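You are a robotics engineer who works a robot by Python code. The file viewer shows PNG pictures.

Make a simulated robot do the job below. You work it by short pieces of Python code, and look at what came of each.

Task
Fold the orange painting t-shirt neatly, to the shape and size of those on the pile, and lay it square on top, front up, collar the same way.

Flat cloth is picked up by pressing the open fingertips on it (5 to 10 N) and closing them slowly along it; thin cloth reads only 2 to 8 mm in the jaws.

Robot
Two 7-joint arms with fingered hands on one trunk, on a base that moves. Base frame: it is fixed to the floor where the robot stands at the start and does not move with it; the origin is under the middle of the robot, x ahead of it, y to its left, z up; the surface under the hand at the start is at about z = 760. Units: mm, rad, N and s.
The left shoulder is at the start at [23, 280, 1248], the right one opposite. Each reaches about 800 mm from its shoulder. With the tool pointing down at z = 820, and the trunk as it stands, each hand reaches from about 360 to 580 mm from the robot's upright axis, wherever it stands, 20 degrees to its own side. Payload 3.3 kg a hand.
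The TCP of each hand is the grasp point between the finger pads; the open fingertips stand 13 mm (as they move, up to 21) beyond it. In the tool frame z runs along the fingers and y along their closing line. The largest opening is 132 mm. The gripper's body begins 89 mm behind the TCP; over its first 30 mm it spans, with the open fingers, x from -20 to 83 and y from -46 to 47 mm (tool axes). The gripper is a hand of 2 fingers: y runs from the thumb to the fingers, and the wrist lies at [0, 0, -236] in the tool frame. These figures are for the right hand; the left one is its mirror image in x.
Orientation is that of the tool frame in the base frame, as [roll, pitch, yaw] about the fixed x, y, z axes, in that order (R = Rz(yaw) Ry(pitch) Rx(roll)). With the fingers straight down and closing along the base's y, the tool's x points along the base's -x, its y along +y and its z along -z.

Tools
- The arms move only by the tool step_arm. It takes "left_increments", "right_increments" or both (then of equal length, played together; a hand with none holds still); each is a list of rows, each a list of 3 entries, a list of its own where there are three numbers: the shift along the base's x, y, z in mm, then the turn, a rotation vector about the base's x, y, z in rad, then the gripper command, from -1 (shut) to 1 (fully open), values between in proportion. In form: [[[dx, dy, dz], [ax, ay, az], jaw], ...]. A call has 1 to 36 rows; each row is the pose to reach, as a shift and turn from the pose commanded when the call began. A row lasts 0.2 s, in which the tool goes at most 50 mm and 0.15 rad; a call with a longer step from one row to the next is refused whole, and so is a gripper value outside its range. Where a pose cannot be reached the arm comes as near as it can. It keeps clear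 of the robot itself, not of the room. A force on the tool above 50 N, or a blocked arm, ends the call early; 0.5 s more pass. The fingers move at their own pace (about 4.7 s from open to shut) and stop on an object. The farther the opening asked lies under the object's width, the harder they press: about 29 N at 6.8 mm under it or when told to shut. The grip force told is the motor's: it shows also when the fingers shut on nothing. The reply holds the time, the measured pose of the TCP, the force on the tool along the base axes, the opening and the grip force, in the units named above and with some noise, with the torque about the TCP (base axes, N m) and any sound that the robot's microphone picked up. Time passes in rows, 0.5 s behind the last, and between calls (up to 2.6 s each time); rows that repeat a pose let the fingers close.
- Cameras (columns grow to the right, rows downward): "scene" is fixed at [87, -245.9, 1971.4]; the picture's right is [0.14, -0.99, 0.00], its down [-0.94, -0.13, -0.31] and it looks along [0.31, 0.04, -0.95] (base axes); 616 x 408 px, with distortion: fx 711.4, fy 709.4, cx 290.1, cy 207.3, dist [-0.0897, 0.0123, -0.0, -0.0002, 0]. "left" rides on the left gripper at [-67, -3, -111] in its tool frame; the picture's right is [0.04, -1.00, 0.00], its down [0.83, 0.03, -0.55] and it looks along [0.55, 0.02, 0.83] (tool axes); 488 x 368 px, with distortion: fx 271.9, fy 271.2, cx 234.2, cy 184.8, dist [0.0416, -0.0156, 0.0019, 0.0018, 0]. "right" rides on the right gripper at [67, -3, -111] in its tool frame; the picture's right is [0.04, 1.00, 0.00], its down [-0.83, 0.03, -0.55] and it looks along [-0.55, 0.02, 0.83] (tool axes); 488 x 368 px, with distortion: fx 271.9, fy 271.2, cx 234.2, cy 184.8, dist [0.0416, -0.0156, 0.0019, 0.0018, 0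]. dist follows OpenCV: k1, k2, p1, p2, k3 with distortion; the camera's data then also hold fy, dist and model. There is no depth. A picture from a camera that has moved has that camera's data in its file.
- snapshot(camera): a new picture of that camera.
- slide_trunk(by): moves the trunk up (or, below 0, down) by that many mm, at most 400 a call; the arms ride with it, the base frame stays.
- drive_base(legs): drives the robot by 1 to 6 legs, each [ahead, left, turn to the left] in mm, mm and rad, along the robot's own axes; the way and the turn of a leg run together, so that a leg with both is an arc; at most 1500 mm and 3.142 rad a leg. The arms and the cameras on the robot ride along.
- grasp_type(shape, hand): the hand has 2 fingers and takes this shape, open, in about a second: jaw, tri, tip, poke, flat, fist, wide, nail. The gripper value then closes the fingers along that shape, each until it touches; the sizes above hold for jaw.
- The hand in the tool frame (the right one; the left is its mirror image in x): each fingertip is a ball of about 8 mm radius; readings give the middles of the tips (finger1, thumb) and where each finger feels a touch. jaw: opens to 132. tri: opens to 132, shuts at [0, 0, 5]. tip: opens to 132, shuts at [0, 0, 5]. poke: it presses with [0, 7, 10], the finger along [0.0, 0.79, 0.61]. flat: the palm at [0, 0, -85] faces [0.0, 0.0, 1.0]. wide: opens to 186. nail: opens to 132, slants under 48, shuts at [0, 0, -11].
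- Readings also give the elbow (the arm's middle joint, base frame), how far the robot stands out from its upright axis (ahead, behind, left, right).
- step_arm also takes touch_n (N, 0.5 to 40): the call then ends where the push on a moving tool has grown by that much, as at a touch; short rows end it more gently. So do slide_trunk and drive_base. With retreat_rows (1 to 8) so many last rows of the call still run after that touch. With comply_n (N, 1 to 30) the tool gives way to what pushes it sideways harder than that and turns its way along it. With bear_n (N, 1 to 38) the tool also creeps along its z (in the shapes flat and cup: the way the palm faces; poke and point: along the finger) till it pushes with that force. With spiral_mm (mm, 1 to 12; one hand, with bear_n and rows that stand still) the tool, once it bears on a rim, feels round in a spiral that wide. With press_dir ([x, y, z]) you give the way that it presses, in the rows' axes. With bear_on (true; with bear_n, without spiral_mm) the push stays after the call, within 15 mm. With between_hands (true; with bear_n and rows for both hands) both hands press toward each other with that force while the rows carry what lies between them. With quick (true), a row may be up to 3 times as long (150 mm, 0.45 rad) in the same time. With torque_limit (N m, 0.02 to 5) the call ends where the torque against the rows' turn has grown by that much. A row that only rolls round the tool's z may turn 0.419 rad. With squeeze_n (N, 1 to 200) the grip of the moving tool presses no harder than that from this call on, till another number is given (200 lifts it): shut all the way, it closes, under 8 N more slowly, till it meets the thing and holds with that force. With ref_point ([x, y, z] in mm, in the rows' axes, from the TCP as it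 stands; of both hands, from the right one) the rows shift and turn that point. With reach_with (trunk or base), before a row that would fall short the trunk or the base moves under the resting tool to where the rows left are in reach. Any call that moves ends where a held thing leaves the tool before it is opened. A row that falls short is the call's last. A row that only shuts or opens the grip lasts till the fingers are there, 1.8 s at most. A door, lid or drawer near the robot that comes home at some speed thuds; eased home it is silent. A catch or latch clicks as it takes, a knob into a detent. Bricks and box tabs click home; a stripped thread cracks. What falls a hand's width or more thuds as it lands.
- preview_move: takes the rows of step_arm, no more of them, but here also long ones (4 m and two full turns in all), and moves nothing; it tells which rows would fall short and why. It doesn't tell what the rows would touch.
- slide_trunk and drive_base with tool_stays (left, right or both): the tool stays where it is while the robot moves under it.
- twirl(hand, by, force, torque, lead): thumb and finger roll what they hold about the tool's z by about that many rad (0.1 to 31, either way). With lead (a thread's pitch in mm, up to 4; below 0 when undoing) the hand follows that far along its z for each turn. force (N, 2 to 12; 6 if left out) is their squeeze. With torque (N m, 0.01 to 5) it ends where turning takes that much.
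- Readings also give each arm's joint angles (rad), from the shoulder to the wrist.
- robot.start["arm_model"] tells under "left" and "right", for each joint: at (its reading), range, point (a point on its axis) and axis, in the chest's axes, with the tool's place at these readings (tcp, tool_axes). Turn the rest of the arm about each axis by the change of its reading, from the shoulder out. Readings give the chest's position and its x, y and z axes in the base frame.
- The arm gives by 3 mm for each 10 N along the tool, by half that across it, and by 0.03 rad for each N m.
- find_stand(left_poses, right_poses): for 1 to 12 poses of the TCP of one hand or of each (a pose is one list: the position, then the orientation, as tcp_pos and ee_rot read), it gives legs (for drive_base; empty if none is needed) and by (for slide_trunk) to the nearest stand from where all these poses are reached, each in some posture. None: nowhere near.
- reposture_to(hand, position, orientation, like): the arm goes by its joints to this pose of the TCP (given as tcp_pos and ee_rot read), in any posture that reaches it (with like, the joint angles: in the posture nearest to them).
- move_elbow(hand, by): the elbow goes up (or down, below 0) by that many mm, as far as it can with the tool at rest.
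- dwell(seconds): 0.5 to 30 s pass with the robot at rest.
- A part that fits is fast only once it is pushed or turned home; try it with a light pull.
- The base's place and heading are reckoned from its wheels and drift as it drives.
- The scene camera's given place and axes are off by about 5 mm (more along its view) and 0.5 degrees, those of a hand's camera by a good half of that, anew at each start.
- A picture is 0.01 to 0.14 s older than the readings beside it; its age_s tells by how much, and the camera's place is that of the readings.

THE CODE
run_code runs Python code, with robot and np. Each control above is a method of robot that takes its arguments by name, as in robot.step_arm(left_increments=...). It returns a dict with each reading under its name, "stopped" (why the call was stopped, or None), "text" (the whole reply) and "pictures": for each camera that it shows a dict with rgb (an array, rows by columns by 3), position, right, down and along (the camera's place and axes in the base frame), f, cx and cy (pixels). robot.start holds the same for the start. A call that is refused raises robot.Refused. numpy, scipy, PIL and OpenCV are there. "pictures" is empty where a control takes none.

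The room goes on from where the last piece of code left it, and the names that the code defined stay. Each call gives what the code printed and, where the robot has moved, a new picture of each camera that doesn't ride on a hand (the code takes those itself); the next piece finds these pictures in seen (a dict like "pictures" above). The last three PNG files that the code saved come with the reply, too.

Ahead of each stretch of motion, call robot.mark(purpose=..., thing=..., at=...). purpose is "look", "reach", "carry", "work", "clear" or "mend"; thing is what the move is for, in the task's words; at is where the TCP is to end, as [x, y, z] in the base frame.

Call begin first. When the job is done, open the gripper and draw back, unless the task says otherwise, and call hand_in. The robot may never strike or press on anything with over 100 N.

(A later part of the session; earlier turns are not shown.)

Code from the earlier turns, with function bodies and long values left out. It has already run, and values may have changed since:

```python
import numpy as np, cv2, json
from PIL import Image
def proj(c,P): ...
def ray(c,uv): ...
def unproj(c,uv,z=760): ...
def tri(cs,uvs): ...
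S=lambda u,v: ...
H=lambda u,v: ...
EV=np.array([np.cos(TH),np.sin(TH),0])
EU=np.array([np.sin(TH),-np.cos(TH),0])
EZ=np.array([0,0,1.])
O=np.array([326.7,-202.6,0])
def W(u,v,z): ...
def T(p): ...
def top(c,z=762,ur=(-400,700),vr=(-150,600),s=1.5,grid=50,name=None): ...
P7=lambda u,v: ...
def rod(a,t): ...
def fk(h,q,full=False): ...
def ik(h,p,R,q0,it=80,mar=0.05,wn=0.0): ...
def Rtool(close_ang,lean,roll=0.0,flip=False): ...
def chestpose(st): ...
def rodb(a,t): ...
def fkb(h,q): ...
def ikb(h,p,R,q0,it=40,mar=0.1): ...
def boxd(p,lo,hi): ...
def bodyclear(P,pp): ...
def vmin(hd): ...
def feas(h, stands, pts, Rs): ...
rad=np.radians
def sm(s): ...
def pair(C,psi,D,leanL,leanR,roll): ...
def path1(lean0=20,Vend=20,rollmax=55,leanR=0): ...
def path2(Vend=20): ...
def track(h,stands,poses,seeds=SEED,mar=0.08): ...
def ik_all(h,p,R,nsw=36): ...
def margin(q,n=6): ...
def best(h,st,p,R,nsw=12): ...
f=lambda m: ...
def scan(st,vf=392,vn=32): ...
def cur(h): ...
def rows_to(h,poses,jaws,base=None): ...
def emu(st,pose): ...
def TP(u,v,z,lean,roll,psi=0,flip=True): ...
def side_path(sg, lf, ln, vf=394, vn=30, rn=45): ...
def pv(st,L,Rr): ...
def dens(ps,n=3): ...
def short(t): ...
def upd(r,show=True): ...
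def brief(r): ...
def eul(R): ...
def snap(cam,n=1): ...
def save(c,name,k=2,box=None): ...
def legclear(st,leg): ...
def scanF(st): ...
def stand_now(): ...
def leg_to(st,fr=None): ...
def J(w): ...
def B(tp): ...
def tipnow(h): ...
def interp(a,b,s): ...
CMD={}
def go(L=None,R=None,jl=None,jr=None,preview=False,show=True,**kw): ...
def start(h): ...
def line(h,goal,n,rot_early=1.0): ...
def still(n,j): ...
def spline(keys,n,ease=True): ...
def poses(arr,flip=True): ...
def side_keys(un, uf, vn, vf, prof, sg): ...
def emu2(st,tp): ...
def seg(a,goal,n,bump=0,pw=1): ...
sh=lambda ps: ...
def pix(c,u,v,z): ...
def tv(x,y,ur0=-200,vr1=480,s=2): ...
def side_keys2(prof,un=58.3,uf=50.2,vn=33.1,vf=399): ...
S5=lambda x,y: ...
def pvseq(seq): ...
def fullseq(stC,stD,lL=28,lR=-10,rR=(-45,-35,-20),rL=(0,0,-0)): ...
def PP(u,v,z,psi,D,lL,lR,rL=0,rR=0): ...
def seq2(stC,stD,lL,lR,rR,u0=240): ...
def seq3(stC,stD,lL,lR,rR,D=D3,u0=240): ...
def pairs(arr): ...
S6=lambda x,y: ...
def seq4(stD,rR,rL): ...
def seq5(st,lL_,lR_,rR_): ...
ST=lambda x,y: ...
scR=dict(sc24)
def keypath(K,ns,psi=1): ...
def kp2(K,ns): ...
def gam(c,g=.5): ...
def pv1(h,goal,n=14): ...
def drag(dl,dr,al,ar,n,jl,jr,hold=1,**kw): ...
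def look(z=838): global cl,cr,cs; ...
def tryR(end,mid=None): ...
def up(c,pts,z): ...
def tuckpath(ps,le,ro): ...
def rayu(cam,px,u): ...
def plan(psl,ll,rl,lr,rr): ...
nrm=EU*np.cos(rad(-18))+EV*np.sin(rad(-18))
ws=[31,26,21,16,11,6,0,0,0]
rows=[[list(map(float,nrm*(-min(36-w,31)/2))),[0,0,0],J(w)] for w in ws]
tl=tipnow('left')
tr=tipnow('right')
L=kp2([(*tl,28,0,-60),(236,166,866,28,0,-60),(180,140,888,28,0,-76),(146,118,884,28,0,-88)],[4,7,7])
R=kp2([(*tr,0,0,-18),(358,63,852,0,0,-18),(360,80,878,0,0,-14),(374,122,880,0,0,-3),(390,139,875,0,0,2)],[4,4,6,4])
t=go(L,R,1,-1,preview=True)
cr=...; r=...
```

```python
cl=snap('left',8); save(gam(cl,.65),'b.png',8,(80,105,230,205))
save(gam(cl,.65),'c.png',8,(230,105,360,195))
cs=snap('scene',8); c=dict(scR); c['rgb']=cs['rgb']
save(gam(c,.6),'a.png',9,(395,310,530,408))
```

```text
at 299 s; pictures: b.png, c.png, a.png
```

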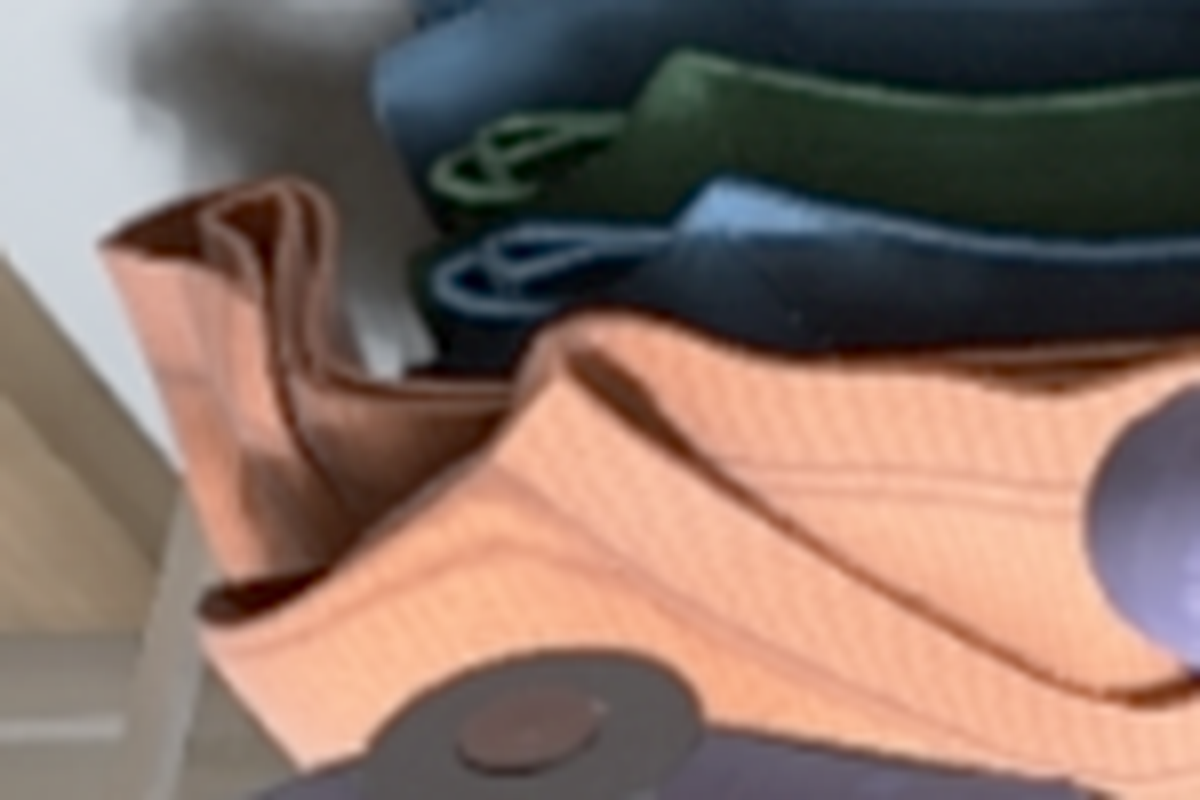

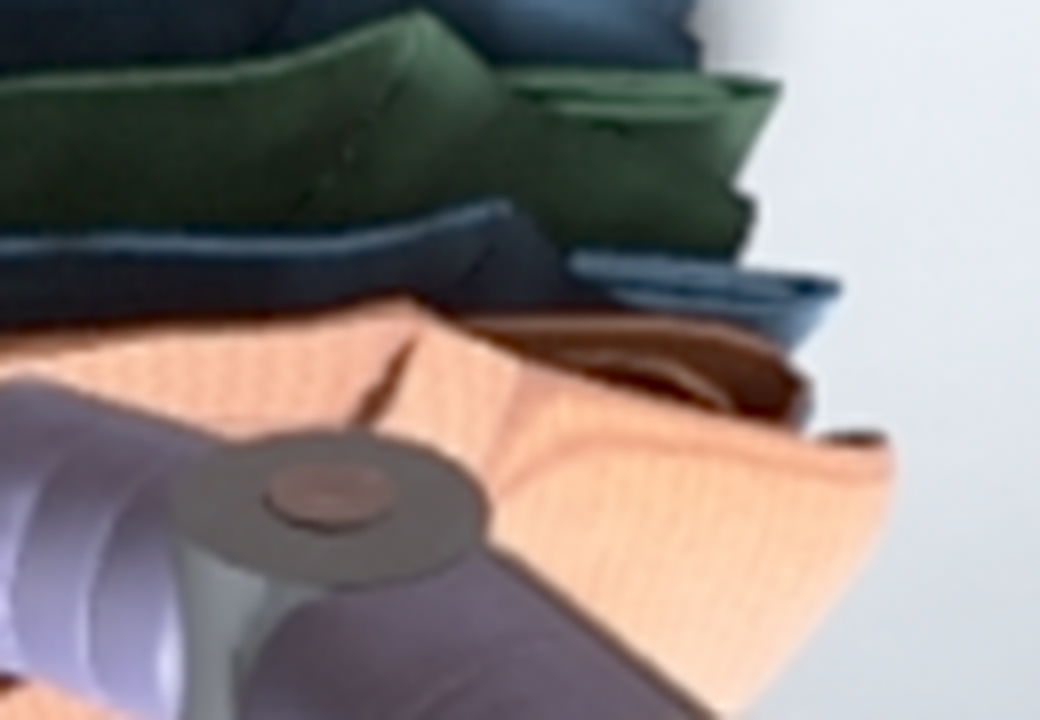

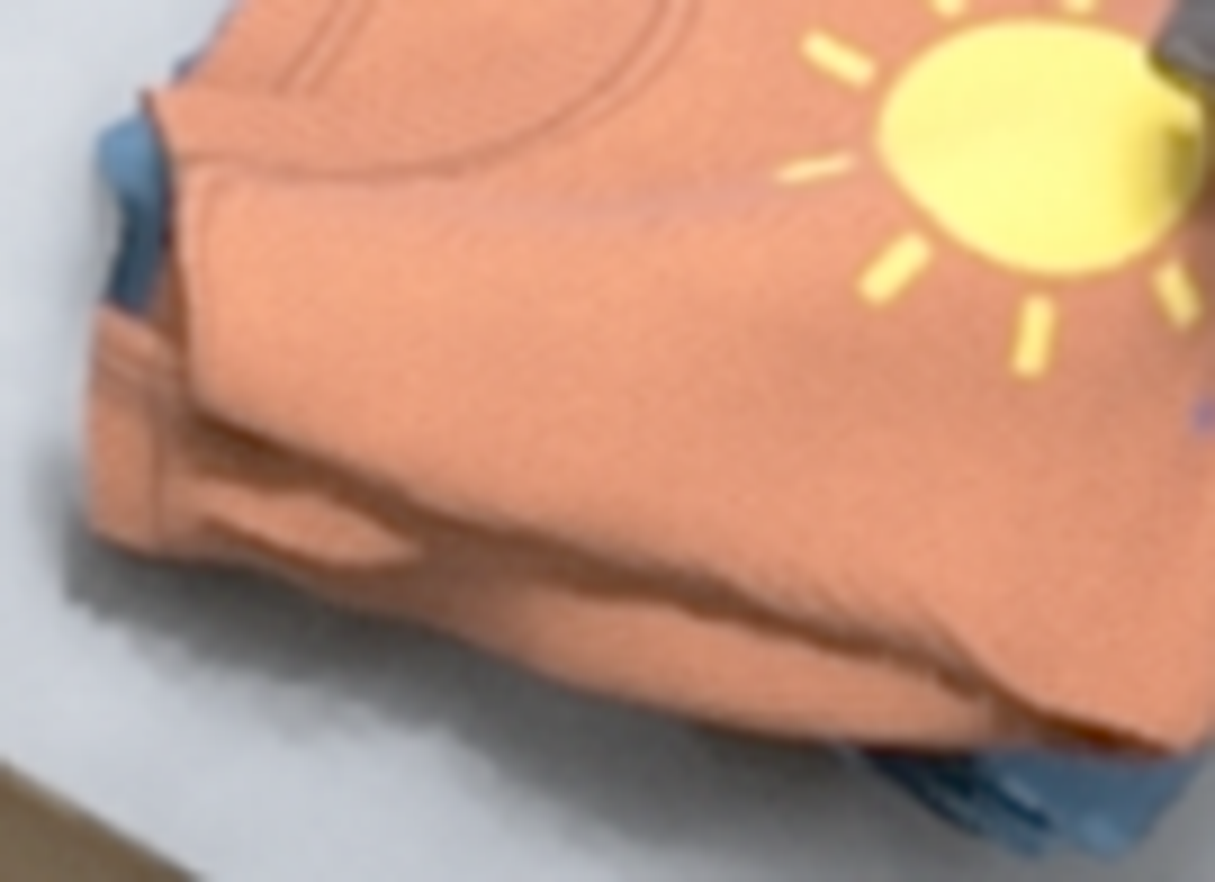

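```python
def Z(x,y,k,x0,y0): return ((x+.5)/k-.5+x0,(y+.5)/k-.5+y0)
c=dict(scR); c['rgb']=cs['rgb']
ZL=lambda x,y:Z(x,y,8,80,105); ZS=lambda x,y:Z(x,y,9,395,310)
Lp={'outer corner':(100,243),'loop bottom':(280,180),'inner bulge':(205,215),'edge a':(265,280),'edge b':(280,390),'edge c':(345,510),'bend':(320,380),'sh corner':(200,625),'tip':(570,350),'side top':(225,575)}
Sp={'inner end':(100,310),'outer':(95,530),'outer2':(155,555),'seam2':(185,345),'sh corner':(197,405),'tip':(147,95),'lip':(420,548)}
for a,pa in Lp.items():
    out=[]
    for b,pb in Sp.items():
        p,e=tri([cl,c],[ZL(*pa),ZS(*pb)])
        if e[0]<4.5: out.append((b,T(p).round(0).tolist(),round(e[0],1)))
    print(a,out)
for a,pa in Lp.items():
    d=ray(cl,[ZL(*pa)])[0]; o=cl['position']
    print(a,[T(o+(u-T(o)[0])/(d@EU)*d).round(0).tolist() for u in(210,220,230)])
```

```text
outer corner [('outer', [231.0, -8.0, 794.0], np.float64(0.9))]
loop bottom [('inner end', [211.0, 23.0, 804.0], np.float64(3.1)), ('outer2', [247.0, -1.0, 770.0], np.float64(1.6))]
inner bulge [('outer', [235.0, -4.0, 785.0], np.float64(3.0)), ('outer2', [244.0, -5.0, 780.0], np.float64(1.1))]
edge a [('inner end', [211.0, 22.0, 816.0], np.float64(1.5)), ('outer2', [246.0, -2.0, 785.0], np.float64(3.5))]
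edge b [('inner end', [212.0, 23.0, 827.0], np.float64(1.5)), ('seam2', [226.0, 22.0, 820.0], np.float64(3.9)), ('sh corner', [234.0, 16.0, 814.0], np.float64(2.5))]
edge c [('seam2', [228.0, 24.0, 831.0], np.float64(1.6)), ('sh corner', [236.0, 19.0, 825.0], np.float64(3.3))]
bend [('inner end', [213.0, 24.0, 824.0], np.float64(2.9)), ('seam2', [227.0, 23.0, 817.0], np.float64(2.4)), ('sh corner', [235.0, 18.0, 811.0], np.float64(0.9))]
sh corner [('inner end', [211.0, 19.0, 853.0], np.float64(3.1)), ('seam2', [225.0, 18.0, 848.0], np.float64(2.0)), ('sh corner', [233.0, 12.0, 843.0], np.float64(0.5))]
tip [('tip', [200.0, 58.0, 833.0], np.float64(0.9)), ('lip', [288.0, 25.0, 768.0], np.float64(0.4))]
side top [('inner end', [212.0, 20.0, 848.0], np.float64(3.1)), ('seam2', [225.0, 19.0, 842.0], np.float64(2.1)), ('sh corner', [233.0, 13.0, 837.0], np.float64(0.6))]
outer corner [[210.0, 4.0, 811.0], [220.0, -2.0, 803.0], [230.0, -9.0, 795.0]]
loop bottom [[210.0, 21.0, 803.0], [220.0, 15.0, 794.0], [230.0, 10.0, 786.0]]
inner bulge [[210.0, 14.0, 807.0], [220.0, 8.0, 799.0], [230.0, 2.0, 791.0]]
edge a [[210.0, 22.0, 816.0], [220.0, 16.0, 808.0], [230.0, 11.0, 800.0]]
edge b [[210.0, 26.0, 829.0], [220.0, 20.0, 822.0], [230.0, 15.0, 815.0]]
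edge c [[210.0, 34.0, 843.0], [220.0, 30.0, 837.0], [230.0, 25.0, 831.0]]
bend [[210.0, 29.0, 828.0], [220.0, 24.0, 821.0], [230.0, 19.0, 814.0]]
sh corner [[210.0, 23.0, 855.0], [220.0, 18.0, 850.0], [230.0, 13.0, 844.0]]
tip [[210.0, 53.0, 825.0], [220.0, 50.0, 817.0], [230.0, 46.0, 810.0]]
side top [[210.0, 24.0, 850.0], [220.0, 19.0, 844.0], [230.0, 14.0, 838.0]]
at 299 s; pictures: none, as the robot has not moved
```

```python
print('top blue tips',[T(p).round(0).tolist() for p in unproj(cl,[ZL(725,180),Z(500,205,8,230,105)],808)],'corners',[T(p).round(0).tolist() for p in unproj(cl,[ZL(435,290),Z(840,288,8,230,105)],802)])
print('green corners',[T(p).round(0).tolist() for p in unproj(cl,[ZL(435,185),Z(780,85,8,230,105)],784)])
CMD.pop('right',None)
tr=tipnow('right')
R=kp2([(*tr,0,0,2),(399,137,860,0,0,0),(404,134,846,0,0,-1),(404.5,134,839,0,0,-1),(410,134,841,0,0,-1),(418,134,846,0,0,-1),(416,130,884,0,0,-4)],[3,2,3,3,3,5])
js=[-1]*8+[J(22),J(30),J(36)]+[J(42)]*8
t=go(None,R,None,js,preview=True); print(t)
if 'fall short' not in t:
    robot.mark(purpose='mend',thing='orange t-shirt',at=list(map(float,R[7][0])))
    r=go(None,R,None,js)
    print(tipnow('right'))
    look()
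    cl=snap('left',6); save(gam(cl,.65),'b.png',4,(70,80,370,280)); cr=snap('right',2); save(gam(cr,.7),'c.png')
```

```text
top blue tips [[204.0, 68.0, 808.0], [210.0, 168.0, 808.0]] corners [[230.0, 30.0, 802.0], [233.0, 212.0, 802.0]]
green corners [[233.0, 26.0, 784.0], [219.0, 204.0, 784.0]]
every row is in reach
t 303.6 stopped: None
  left uvz [143.8 118.1 888.4] F [-0.3, 0.2, 0.1] w 0.0 gf 0.0 q [1.97, 0.15, -2.04, 1.15, -0.87, 0.82, -0.62]
  right uvz [416.4 129.6 889. ] F [-0.2, -0.2, 0.7] w 43.2 gf 0.1 q [2.31, 0.39, -2.18, 1.91, -1.07, 0.48, -1.29]
   {'left_fingertips': [[0.2, 11.4, -32.5], [0.4, 0.2, 5.3]], 'right_fingertips': [[-0.4, 28.9, 5.1], [-0.3, -29.5, 4.4]], "right joints allow a turn about the tool's z of": [4.363, -1.745], 'trunk travel left (down, up)': [-383.0, 378.0], 'robot x, y, heading': [-88.8, -407.1, -0.048], 'chest position': [-73.6, -406.1, 1100.4]}
[416.39778785 129.6155671  884.00011819]
at 304 s; pictures: scene, a.png, b.png, c.png
```

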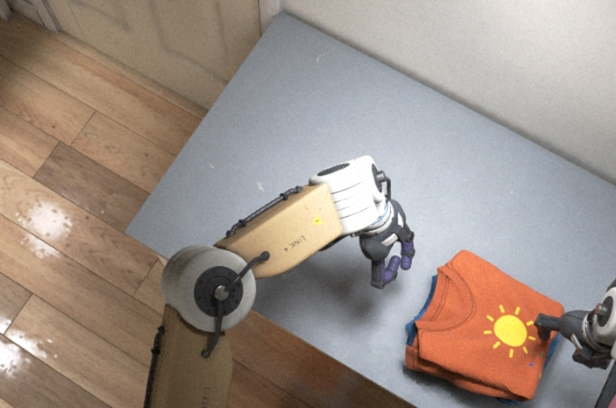

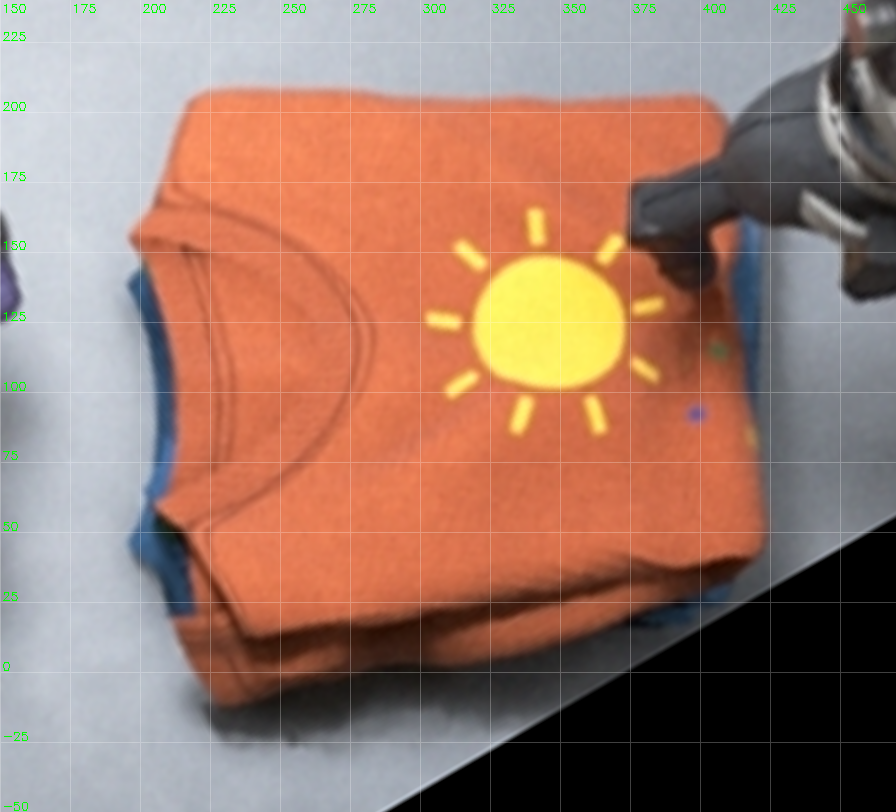

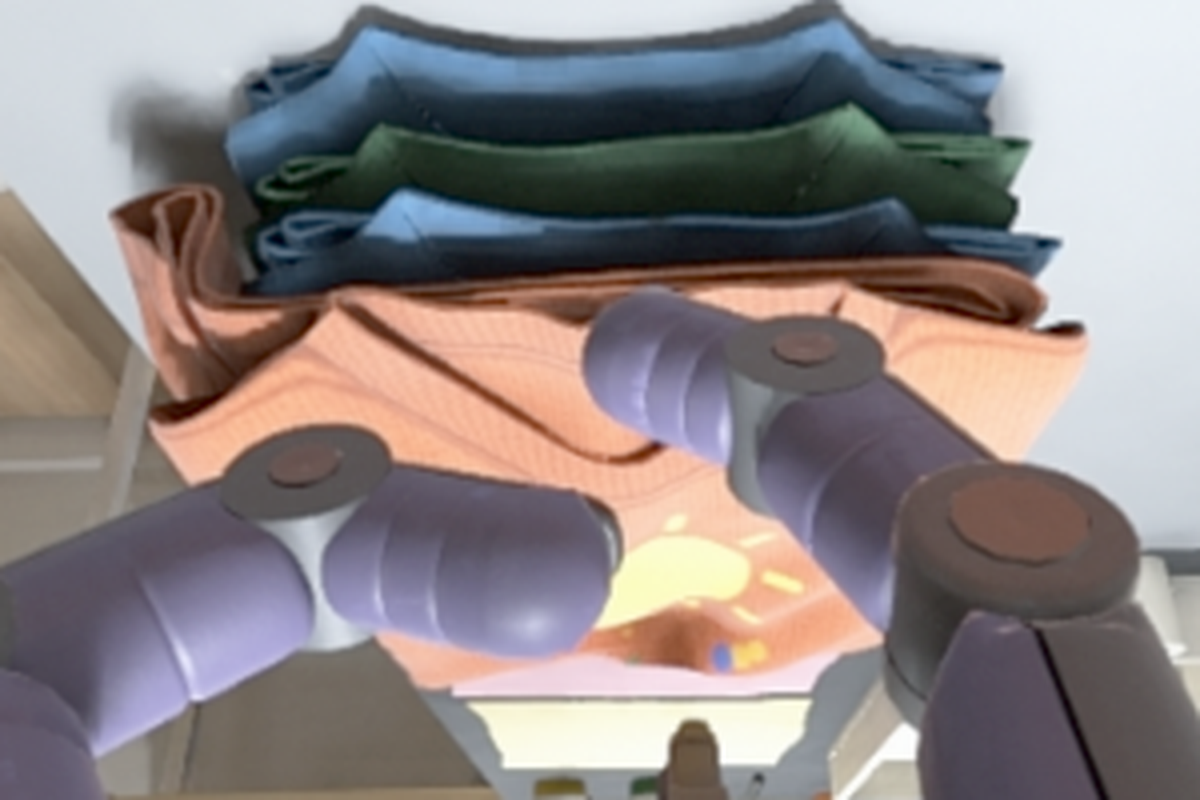

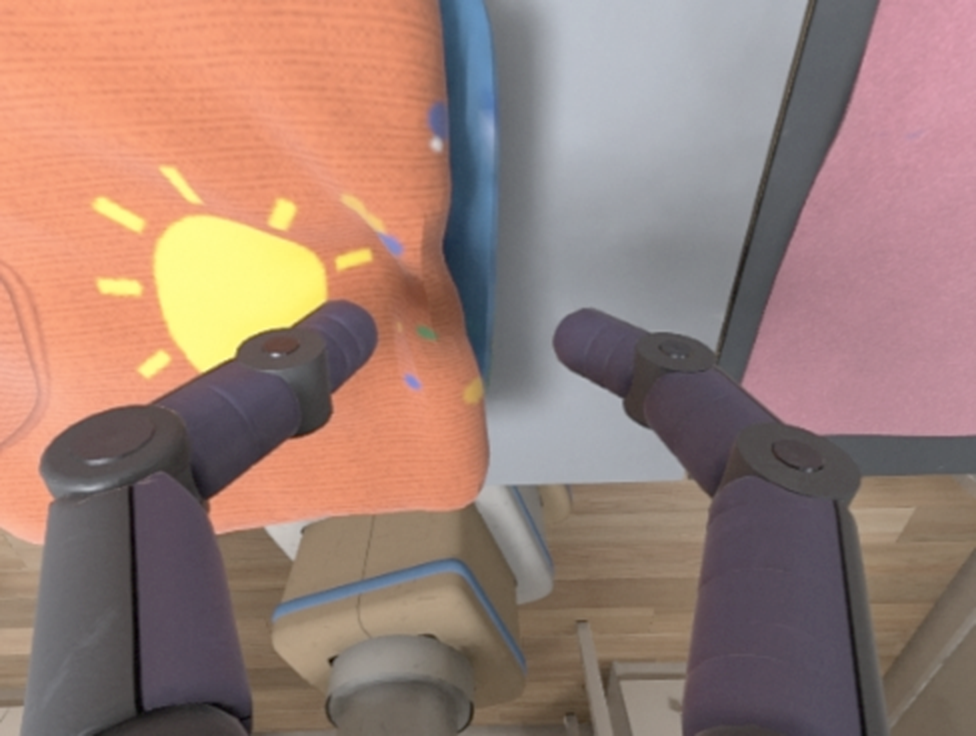

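```python
CMD.clear()
tl=tipnow('left'); tr=tipnow('right')
def plan2(lr,ll,rl=0):
    L=kp2([(*tl,28,0,-88),(160,60,872,40,0,-90),(178,16,838,ll,rl,-90)],[9,9])
    R=kp2([(*tr,0,0,-4),(350,60,895,lr/2,0,-48),(283,22,880,lr,0,-88),(280,21,864,lr,0,-90)],[8,7,3])
    L2=L+kp2([(178,16,838,ll,rl,-90),(178,16,838,ll,rl,-90),(215,10,820,ll,rl,-90),(218,90,840,ll,rl,-90)],[4,2,3])
    R2=R+kp2([(280,21,864,lr,0,-90),(280,21,838,lr,0,-90),(290,48,895,lr,0,-90),(290,48,895,lr,0,-90)],[1,3,5])
    return L,R,go(L2,R2,J(34),J(34),preview=True)
for a in[(-20,50),(-28,50),(-15,45)]:
    print(a,plan2(*a)[2][:500])
```

```text
(-20, 50) every row is in reach
(-28, 50) every row is in reach
(-15, 45) every row is in reach
at 304 s; pictures: scene
```

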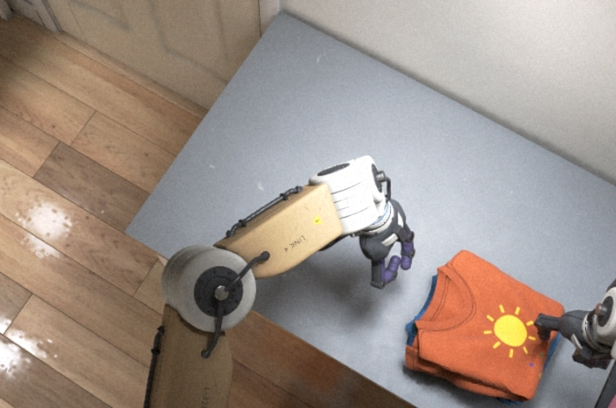

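```python
L,R,t=plan2(-20,50)
robot.mark(purpose='mend',thing='orange t-shirt',at=list(map(float,L[-1][0])))
r=upd(robot.grasp_type(shape='jaw',hand='left'),False)
r=go(L,R,J(34),J(34))
print(tipnow('left'),tipnow('right'))
look()
cl=snap('left',6); save(gam(cl,.6),'b.png'); cr=snap('right',4); save(gam(cr,.7),'c.png')
```

```text
t 309.3 stopped: None
  left uvz [173.4  16.5 840. ] F [-0.5, 0.2, -0.3] w 34.1 gf 0.1 q [1.69, 0.59, -1.89, 1.71, -0.59, 0.59, -0.6]
  right uvz [281.   20.5 869.2] F [0.4, -0.2, 1.0] w 32.9 gf 0.1 q [2.06, 0.3, -1.82, 2.17, -0.97, 0.05, 0.68]
   {'left_fingertips': [[-0.2, 25.0, 4.8], [0.6, -25.3, 5.4]], 'right_fingertips': [[0.1, 24.5, 5.2], [-0.2, -24.8, 5.1]], "left joints allow a turn about the tool's z of": [2.618, -3.84], "right joints allow a turn about the tool's z of": [2.269, -3.665], 'trunk travel left (down, up)': [-383.0, 378.0], 'robot x, y, heading': [-88.8, -407.1, -0.048], 'chest position': [-73.8, -405.3, 1101.0]}
[177.16894577  16.47837326 836.76086336] [279.27819094  20.45813886 864.50143025]
at 309 s; pictures: scene, a.png, b.png, c.png
```

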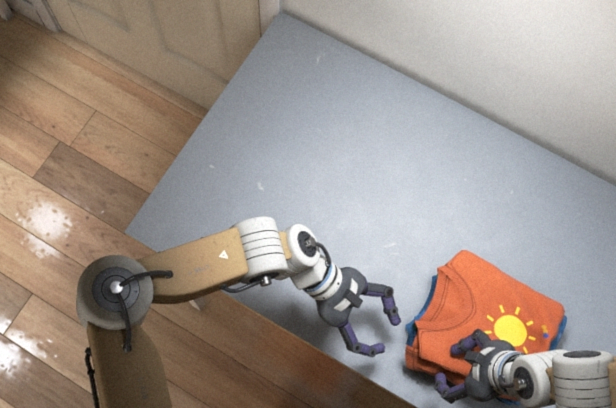

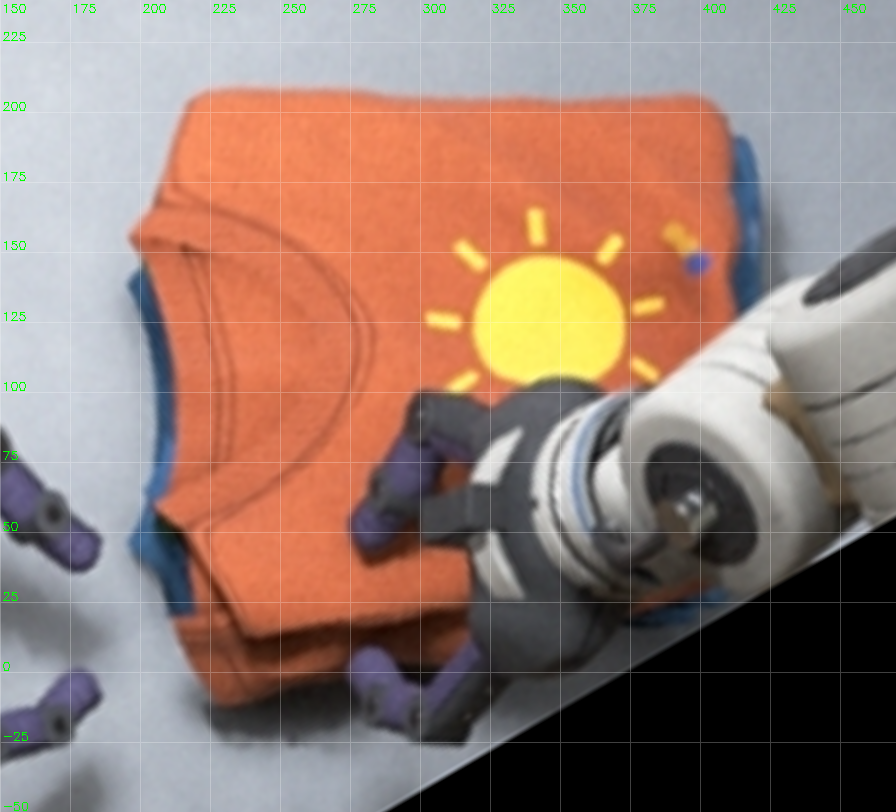

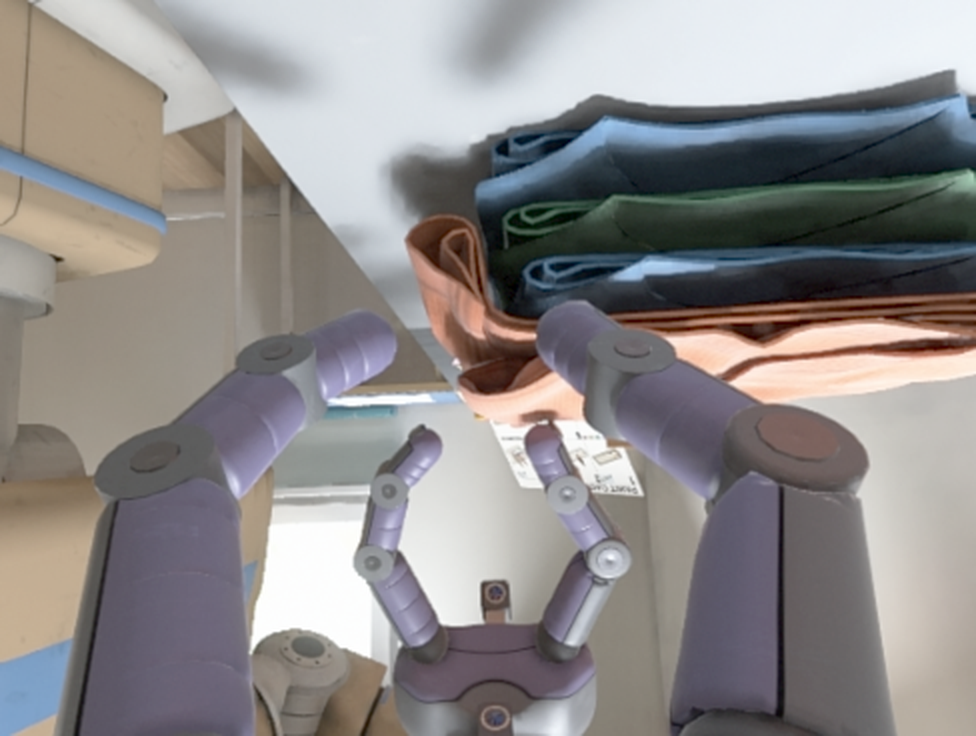

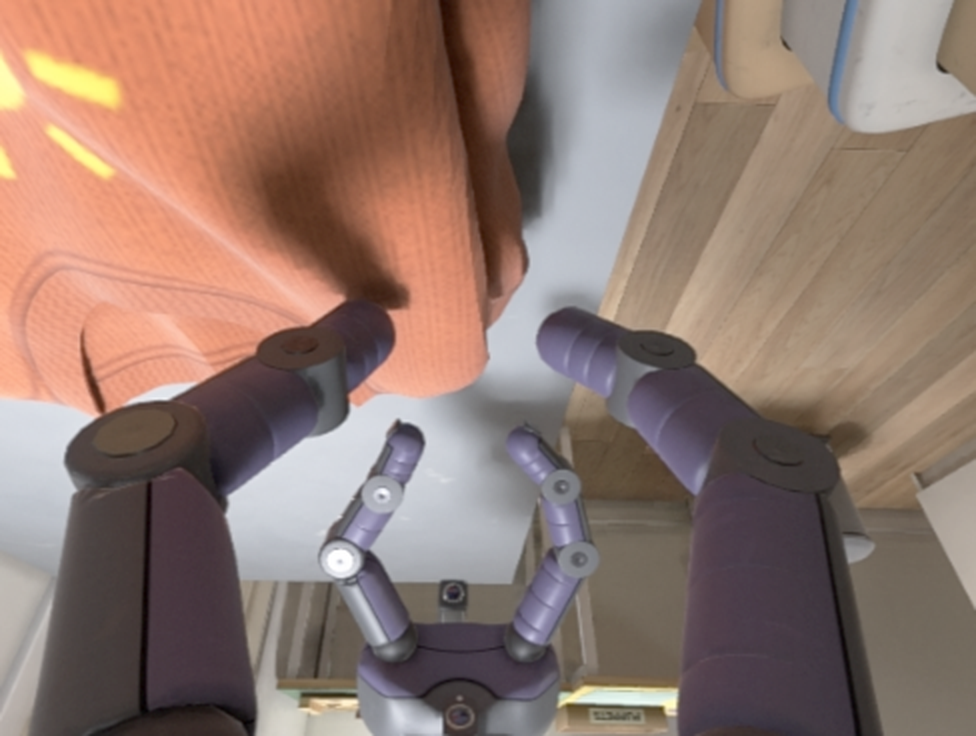

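```python
def side(c,u,vr=(-30,130),zr=(755,900),s=6,name=None,g=.6):
    vs=np.arange(vr[1],vr[0],-1/s); zs=np.arange(zr[1],zr[0],-1/s)
    V,Zz=np.meshgrid(vs,zs); P=O+u*EU+V[...,None]*EV+Zz[...,None]*EZ
    uv=proj(c,P).astype(np.float32); im=cv2.remap(np.ascontiguousarray(gam(c,g)['rgb']),uv[...,0],uv[...,1],cv2.INTER_CUBIC); ov=im.copy()
    for v in range(int(np.ceil(vr[0]/10))*10,vr[1],10):
        x=int((vr[1]-v)*s); cv2.line(ov,(x,0),(x,im.shape[0]),(255,255,255),1)
    for z in range(int(np.ceil(zr[0]/10))*10,zr[1],10):
        y=int((zr[1]-z)*s); cv2.line(ov,(0,y),(im.shape[1],y),(255,255,255),1)
    im=cv2.addWeighted(im,.8,ov,.2,0)
    for v in range(int(np.ceil(vr[0]/10))*10,vr[1],10): cv2.putText(im,str(v),(int((vr[1]-v)*s)+2,12),0,.4,(0,160,0),1)
    for z in range(int(np.ceil(zr[0]/10))*10,zr[1],10): cv2.putText(im,str(z),(2,int((zr[1]-z)*s)-2),0,.4,(0,160,0),1)
    if name: Image.fromarray(im).save(name)
    return im
cl=snap('left',10); side(cl,218,(-30,130),(760,890),7,'b.png'); print(T(cl['position']))
```

```text
[ 45.46764664  19.31484168 860.8       ]
at 309 s; pictures: b.png
```

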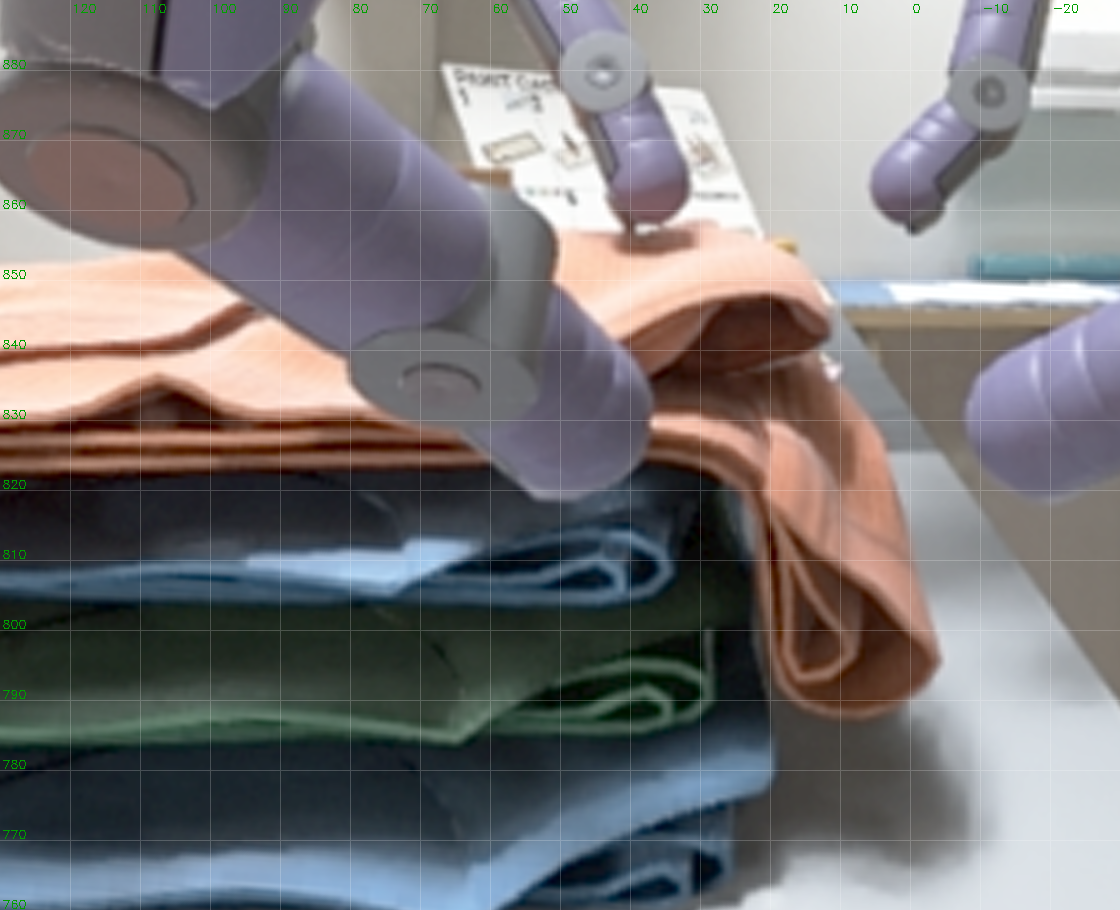

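```python
R=kp2([(280,21,864,-20,0,-90),(278,21,847,-20,2,-88),(277,21,841,-20,2,-87)],[3,4])
robot.mark(purpose='mend',thing='orange t-shirt',at=list(map(float,R[-1][0])))
r=go(None,R,None,J(34))
print(tipnow('right'))
cl=snap('left',6); side(cl,250,(-30,130),(770,900),6,'b.png'); cr=snap('right',2); save(gam(cr,.7),'c.png')
```

```text
t 311.1 stopped: None
  left uvz [173.8  16.2 840.1] F [-0.4, 0.3, 0.1] w 34.1 gf 0.1 q [1.69, 0.59, -1.89, 1.71, -0.59, 0.59, -0.6]
  right uvz [278.   20.8 846.1] F [0.2, -0.4, 1.0] w 32.9 gf 0.0 q [1.98, 0.3, -1.86, 2.11, -0.93, 0.05, 0.55]
   {'left_fingertips': [[-0.2, 25.0, 4.8], [0.6, -25.3, 5.4]], 'right_fingertips': [[0.1, 24.5, 5.2], [-0.2, -24.8, 5.1]], "right joints allow a turn about the tool's z of": [2.443, -3.665], 'trunk travel left (down, up)': [-383.0, 378.0], 'robot x, y, heading': [-88.8, -407.1, -0.048], 'chest position': [-73.8, -405.3, 1101.0]}
[276.32511606  20.56782058 841.3989698 ]
at 311 s; pictures: scene, b.png, c.png
```

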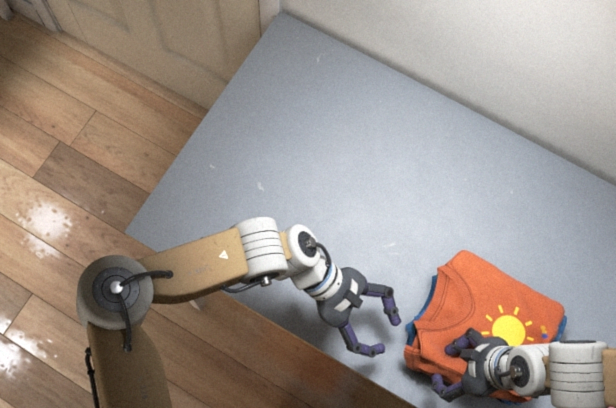

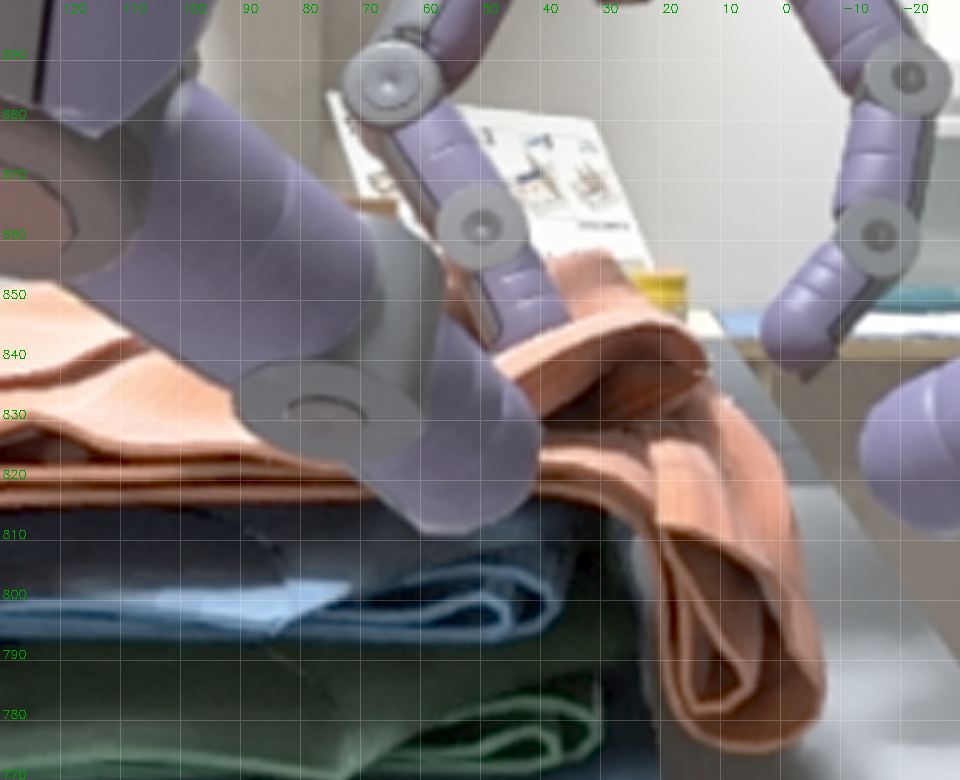

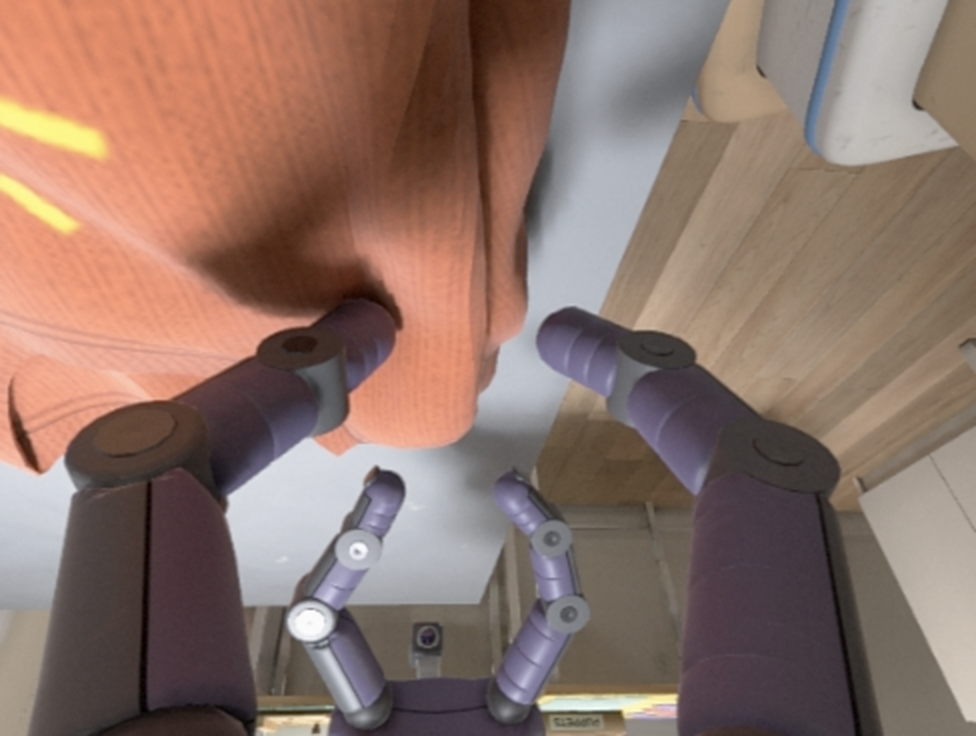

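```python
ws=[34,29,24,19,14,9,4,0,0,0]
R=[B(TP(277,21+min(34-w,26)/2,839 if i else 840,-20,0,-87,False)) for i,w in enumerate(ws)]
robot.mark(purpose='mend',thing='orange t-shirt',at=list(map(float,R[-1][0])))
r=go(None,R,None,[J(w) for w in ws])
print(tipnow('right'))
cl=snap('left',4); side(cl,250,(-30,130),(770,900),6,'b.png'); cr=snap('right',2); save(gam(cr,.7),'c.png')
```

```text
t 313.5 stopped: None
  left uvz [173.8  16.2 840.1] F [-0.3, 0.3, 0.0] w 34.1 gf 0.0 q [1.69, 0.59, -1.89, 1.71, -0.59, 0.59, -0.6]
  right uvz [277.8  32.7 843.9] F [-0.2, 0.1, 1.1] w 12.3 gf 29.3 q [1.98, 0.31, -1.87, 2.1, -0.94, 0.02, 0.53]
   {'left_mean force': [-0.35, 0.32, -0.01], 'left_fingertips': [[-0.2, 25.0, 4.8], [0.6, -25.3, 5.4]], 'right_mean force': [-0.23, 0.04, 1.09], 'right_fingertips': [[0.5, 5.1, 1.5], [0.0, -11.5, 1.8]], "right joints allow a turn about the tool's z of": [2.443, -3.665], 'trunk travel left (down, up)': [-383.0, 378.0], 'robot x, y, heading': [-88.8, -407.1, -0.048], 'chest position': [-73.8, -405.3, 1101.0]}
[276.05591489  32.57451488 839.20830698]
at 314 s; pictures: scene, b.png, c.png
```

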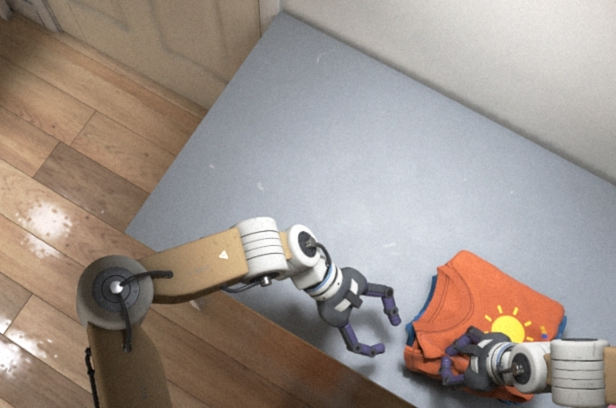

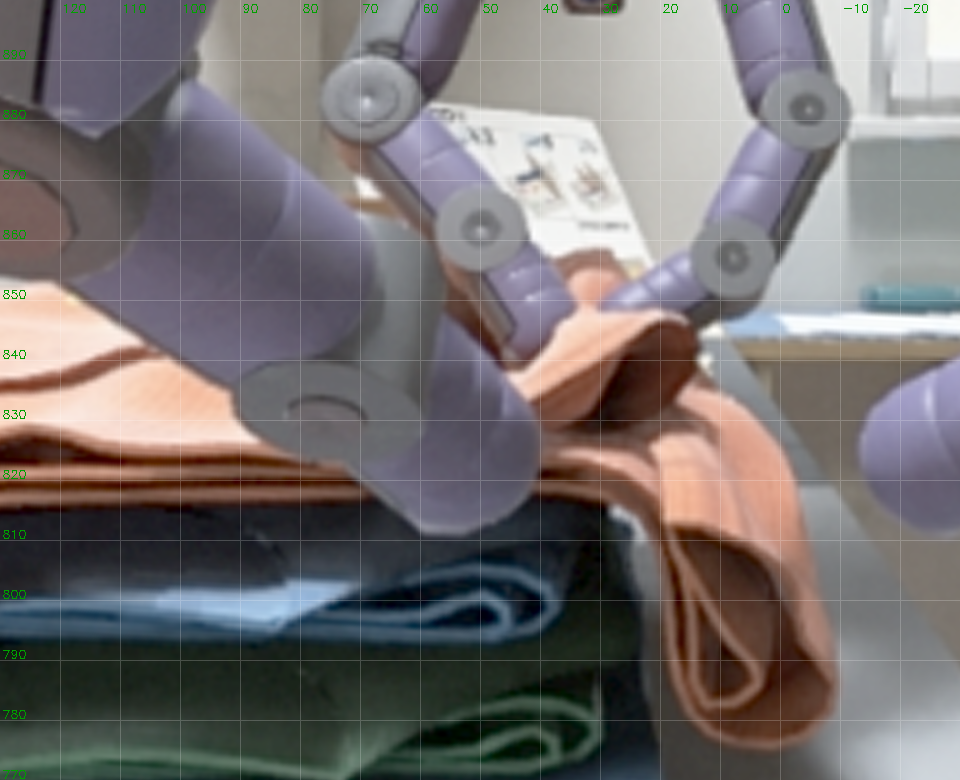

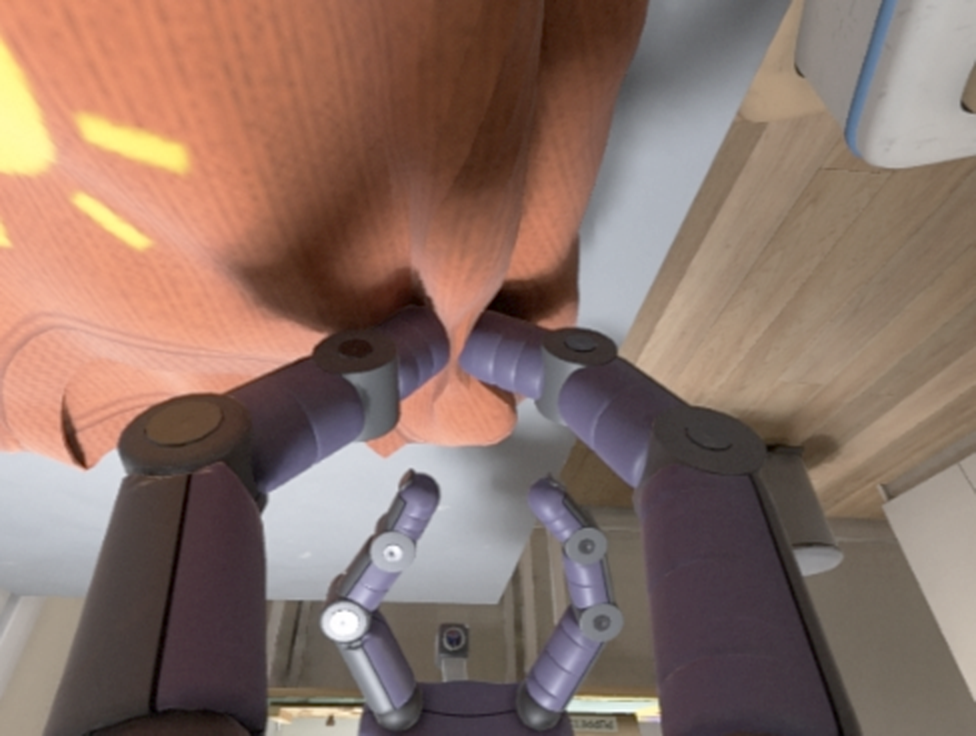

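```python
R=kp2([(277,34,839,-20,0,-87),(280,38,866,-20,0,-87),(288,48,892,-20,0,-87)],[4,4])
robot.mark(purpose='mend',thing='orange t-shirt',at=list(map(float,R[-1][0])))
r=go(None,R,None,-1)
print(tipnow('right'))
look()
cl=snap('left',8); side(cl,222,(-30,150),(770,910),6,'b.png'); cr=snap('right',2); save(gam(cr,.7),'c.png')
```

```text
t 315.5 stopped: None
  left uvz [173.9  16.2 840.1] F [-0.4, 0.2, 0.1] w 34.1 gf 0.0 q [1.69, 0.59, -1.89, 1.71, -0.59, 0.59, -0.6]
  right uvz [289.1  47.7 897.4] F [0.3, -0.2, 0.3] w 12.3 gf 29.8 q [2.09, 0.39, -1.79, 2.09, -1.0, 0.19, 0.52]
   {'left_fingertips': [[-0.2, 25.0, 4.8], [0.6, -25.3, 5.4]], 'right_fingertips': [[0.5, 5.1, 1.5], [0.0, -11.5, 1.8]], "right joints allow a turn about the tool's z of": [2.443, -3.665], 'trunk travel left (down, up)': [-383.0, 378.0], 'robot x, y, heading': [-88.8, -407.1, -0.048], 'chest position': [-73.8, -405.5, 1101.0]}
[287.4139654   47.5663903  892.70833131]
at 316 s; pictures: scene, a.png, b.png, c.png
```

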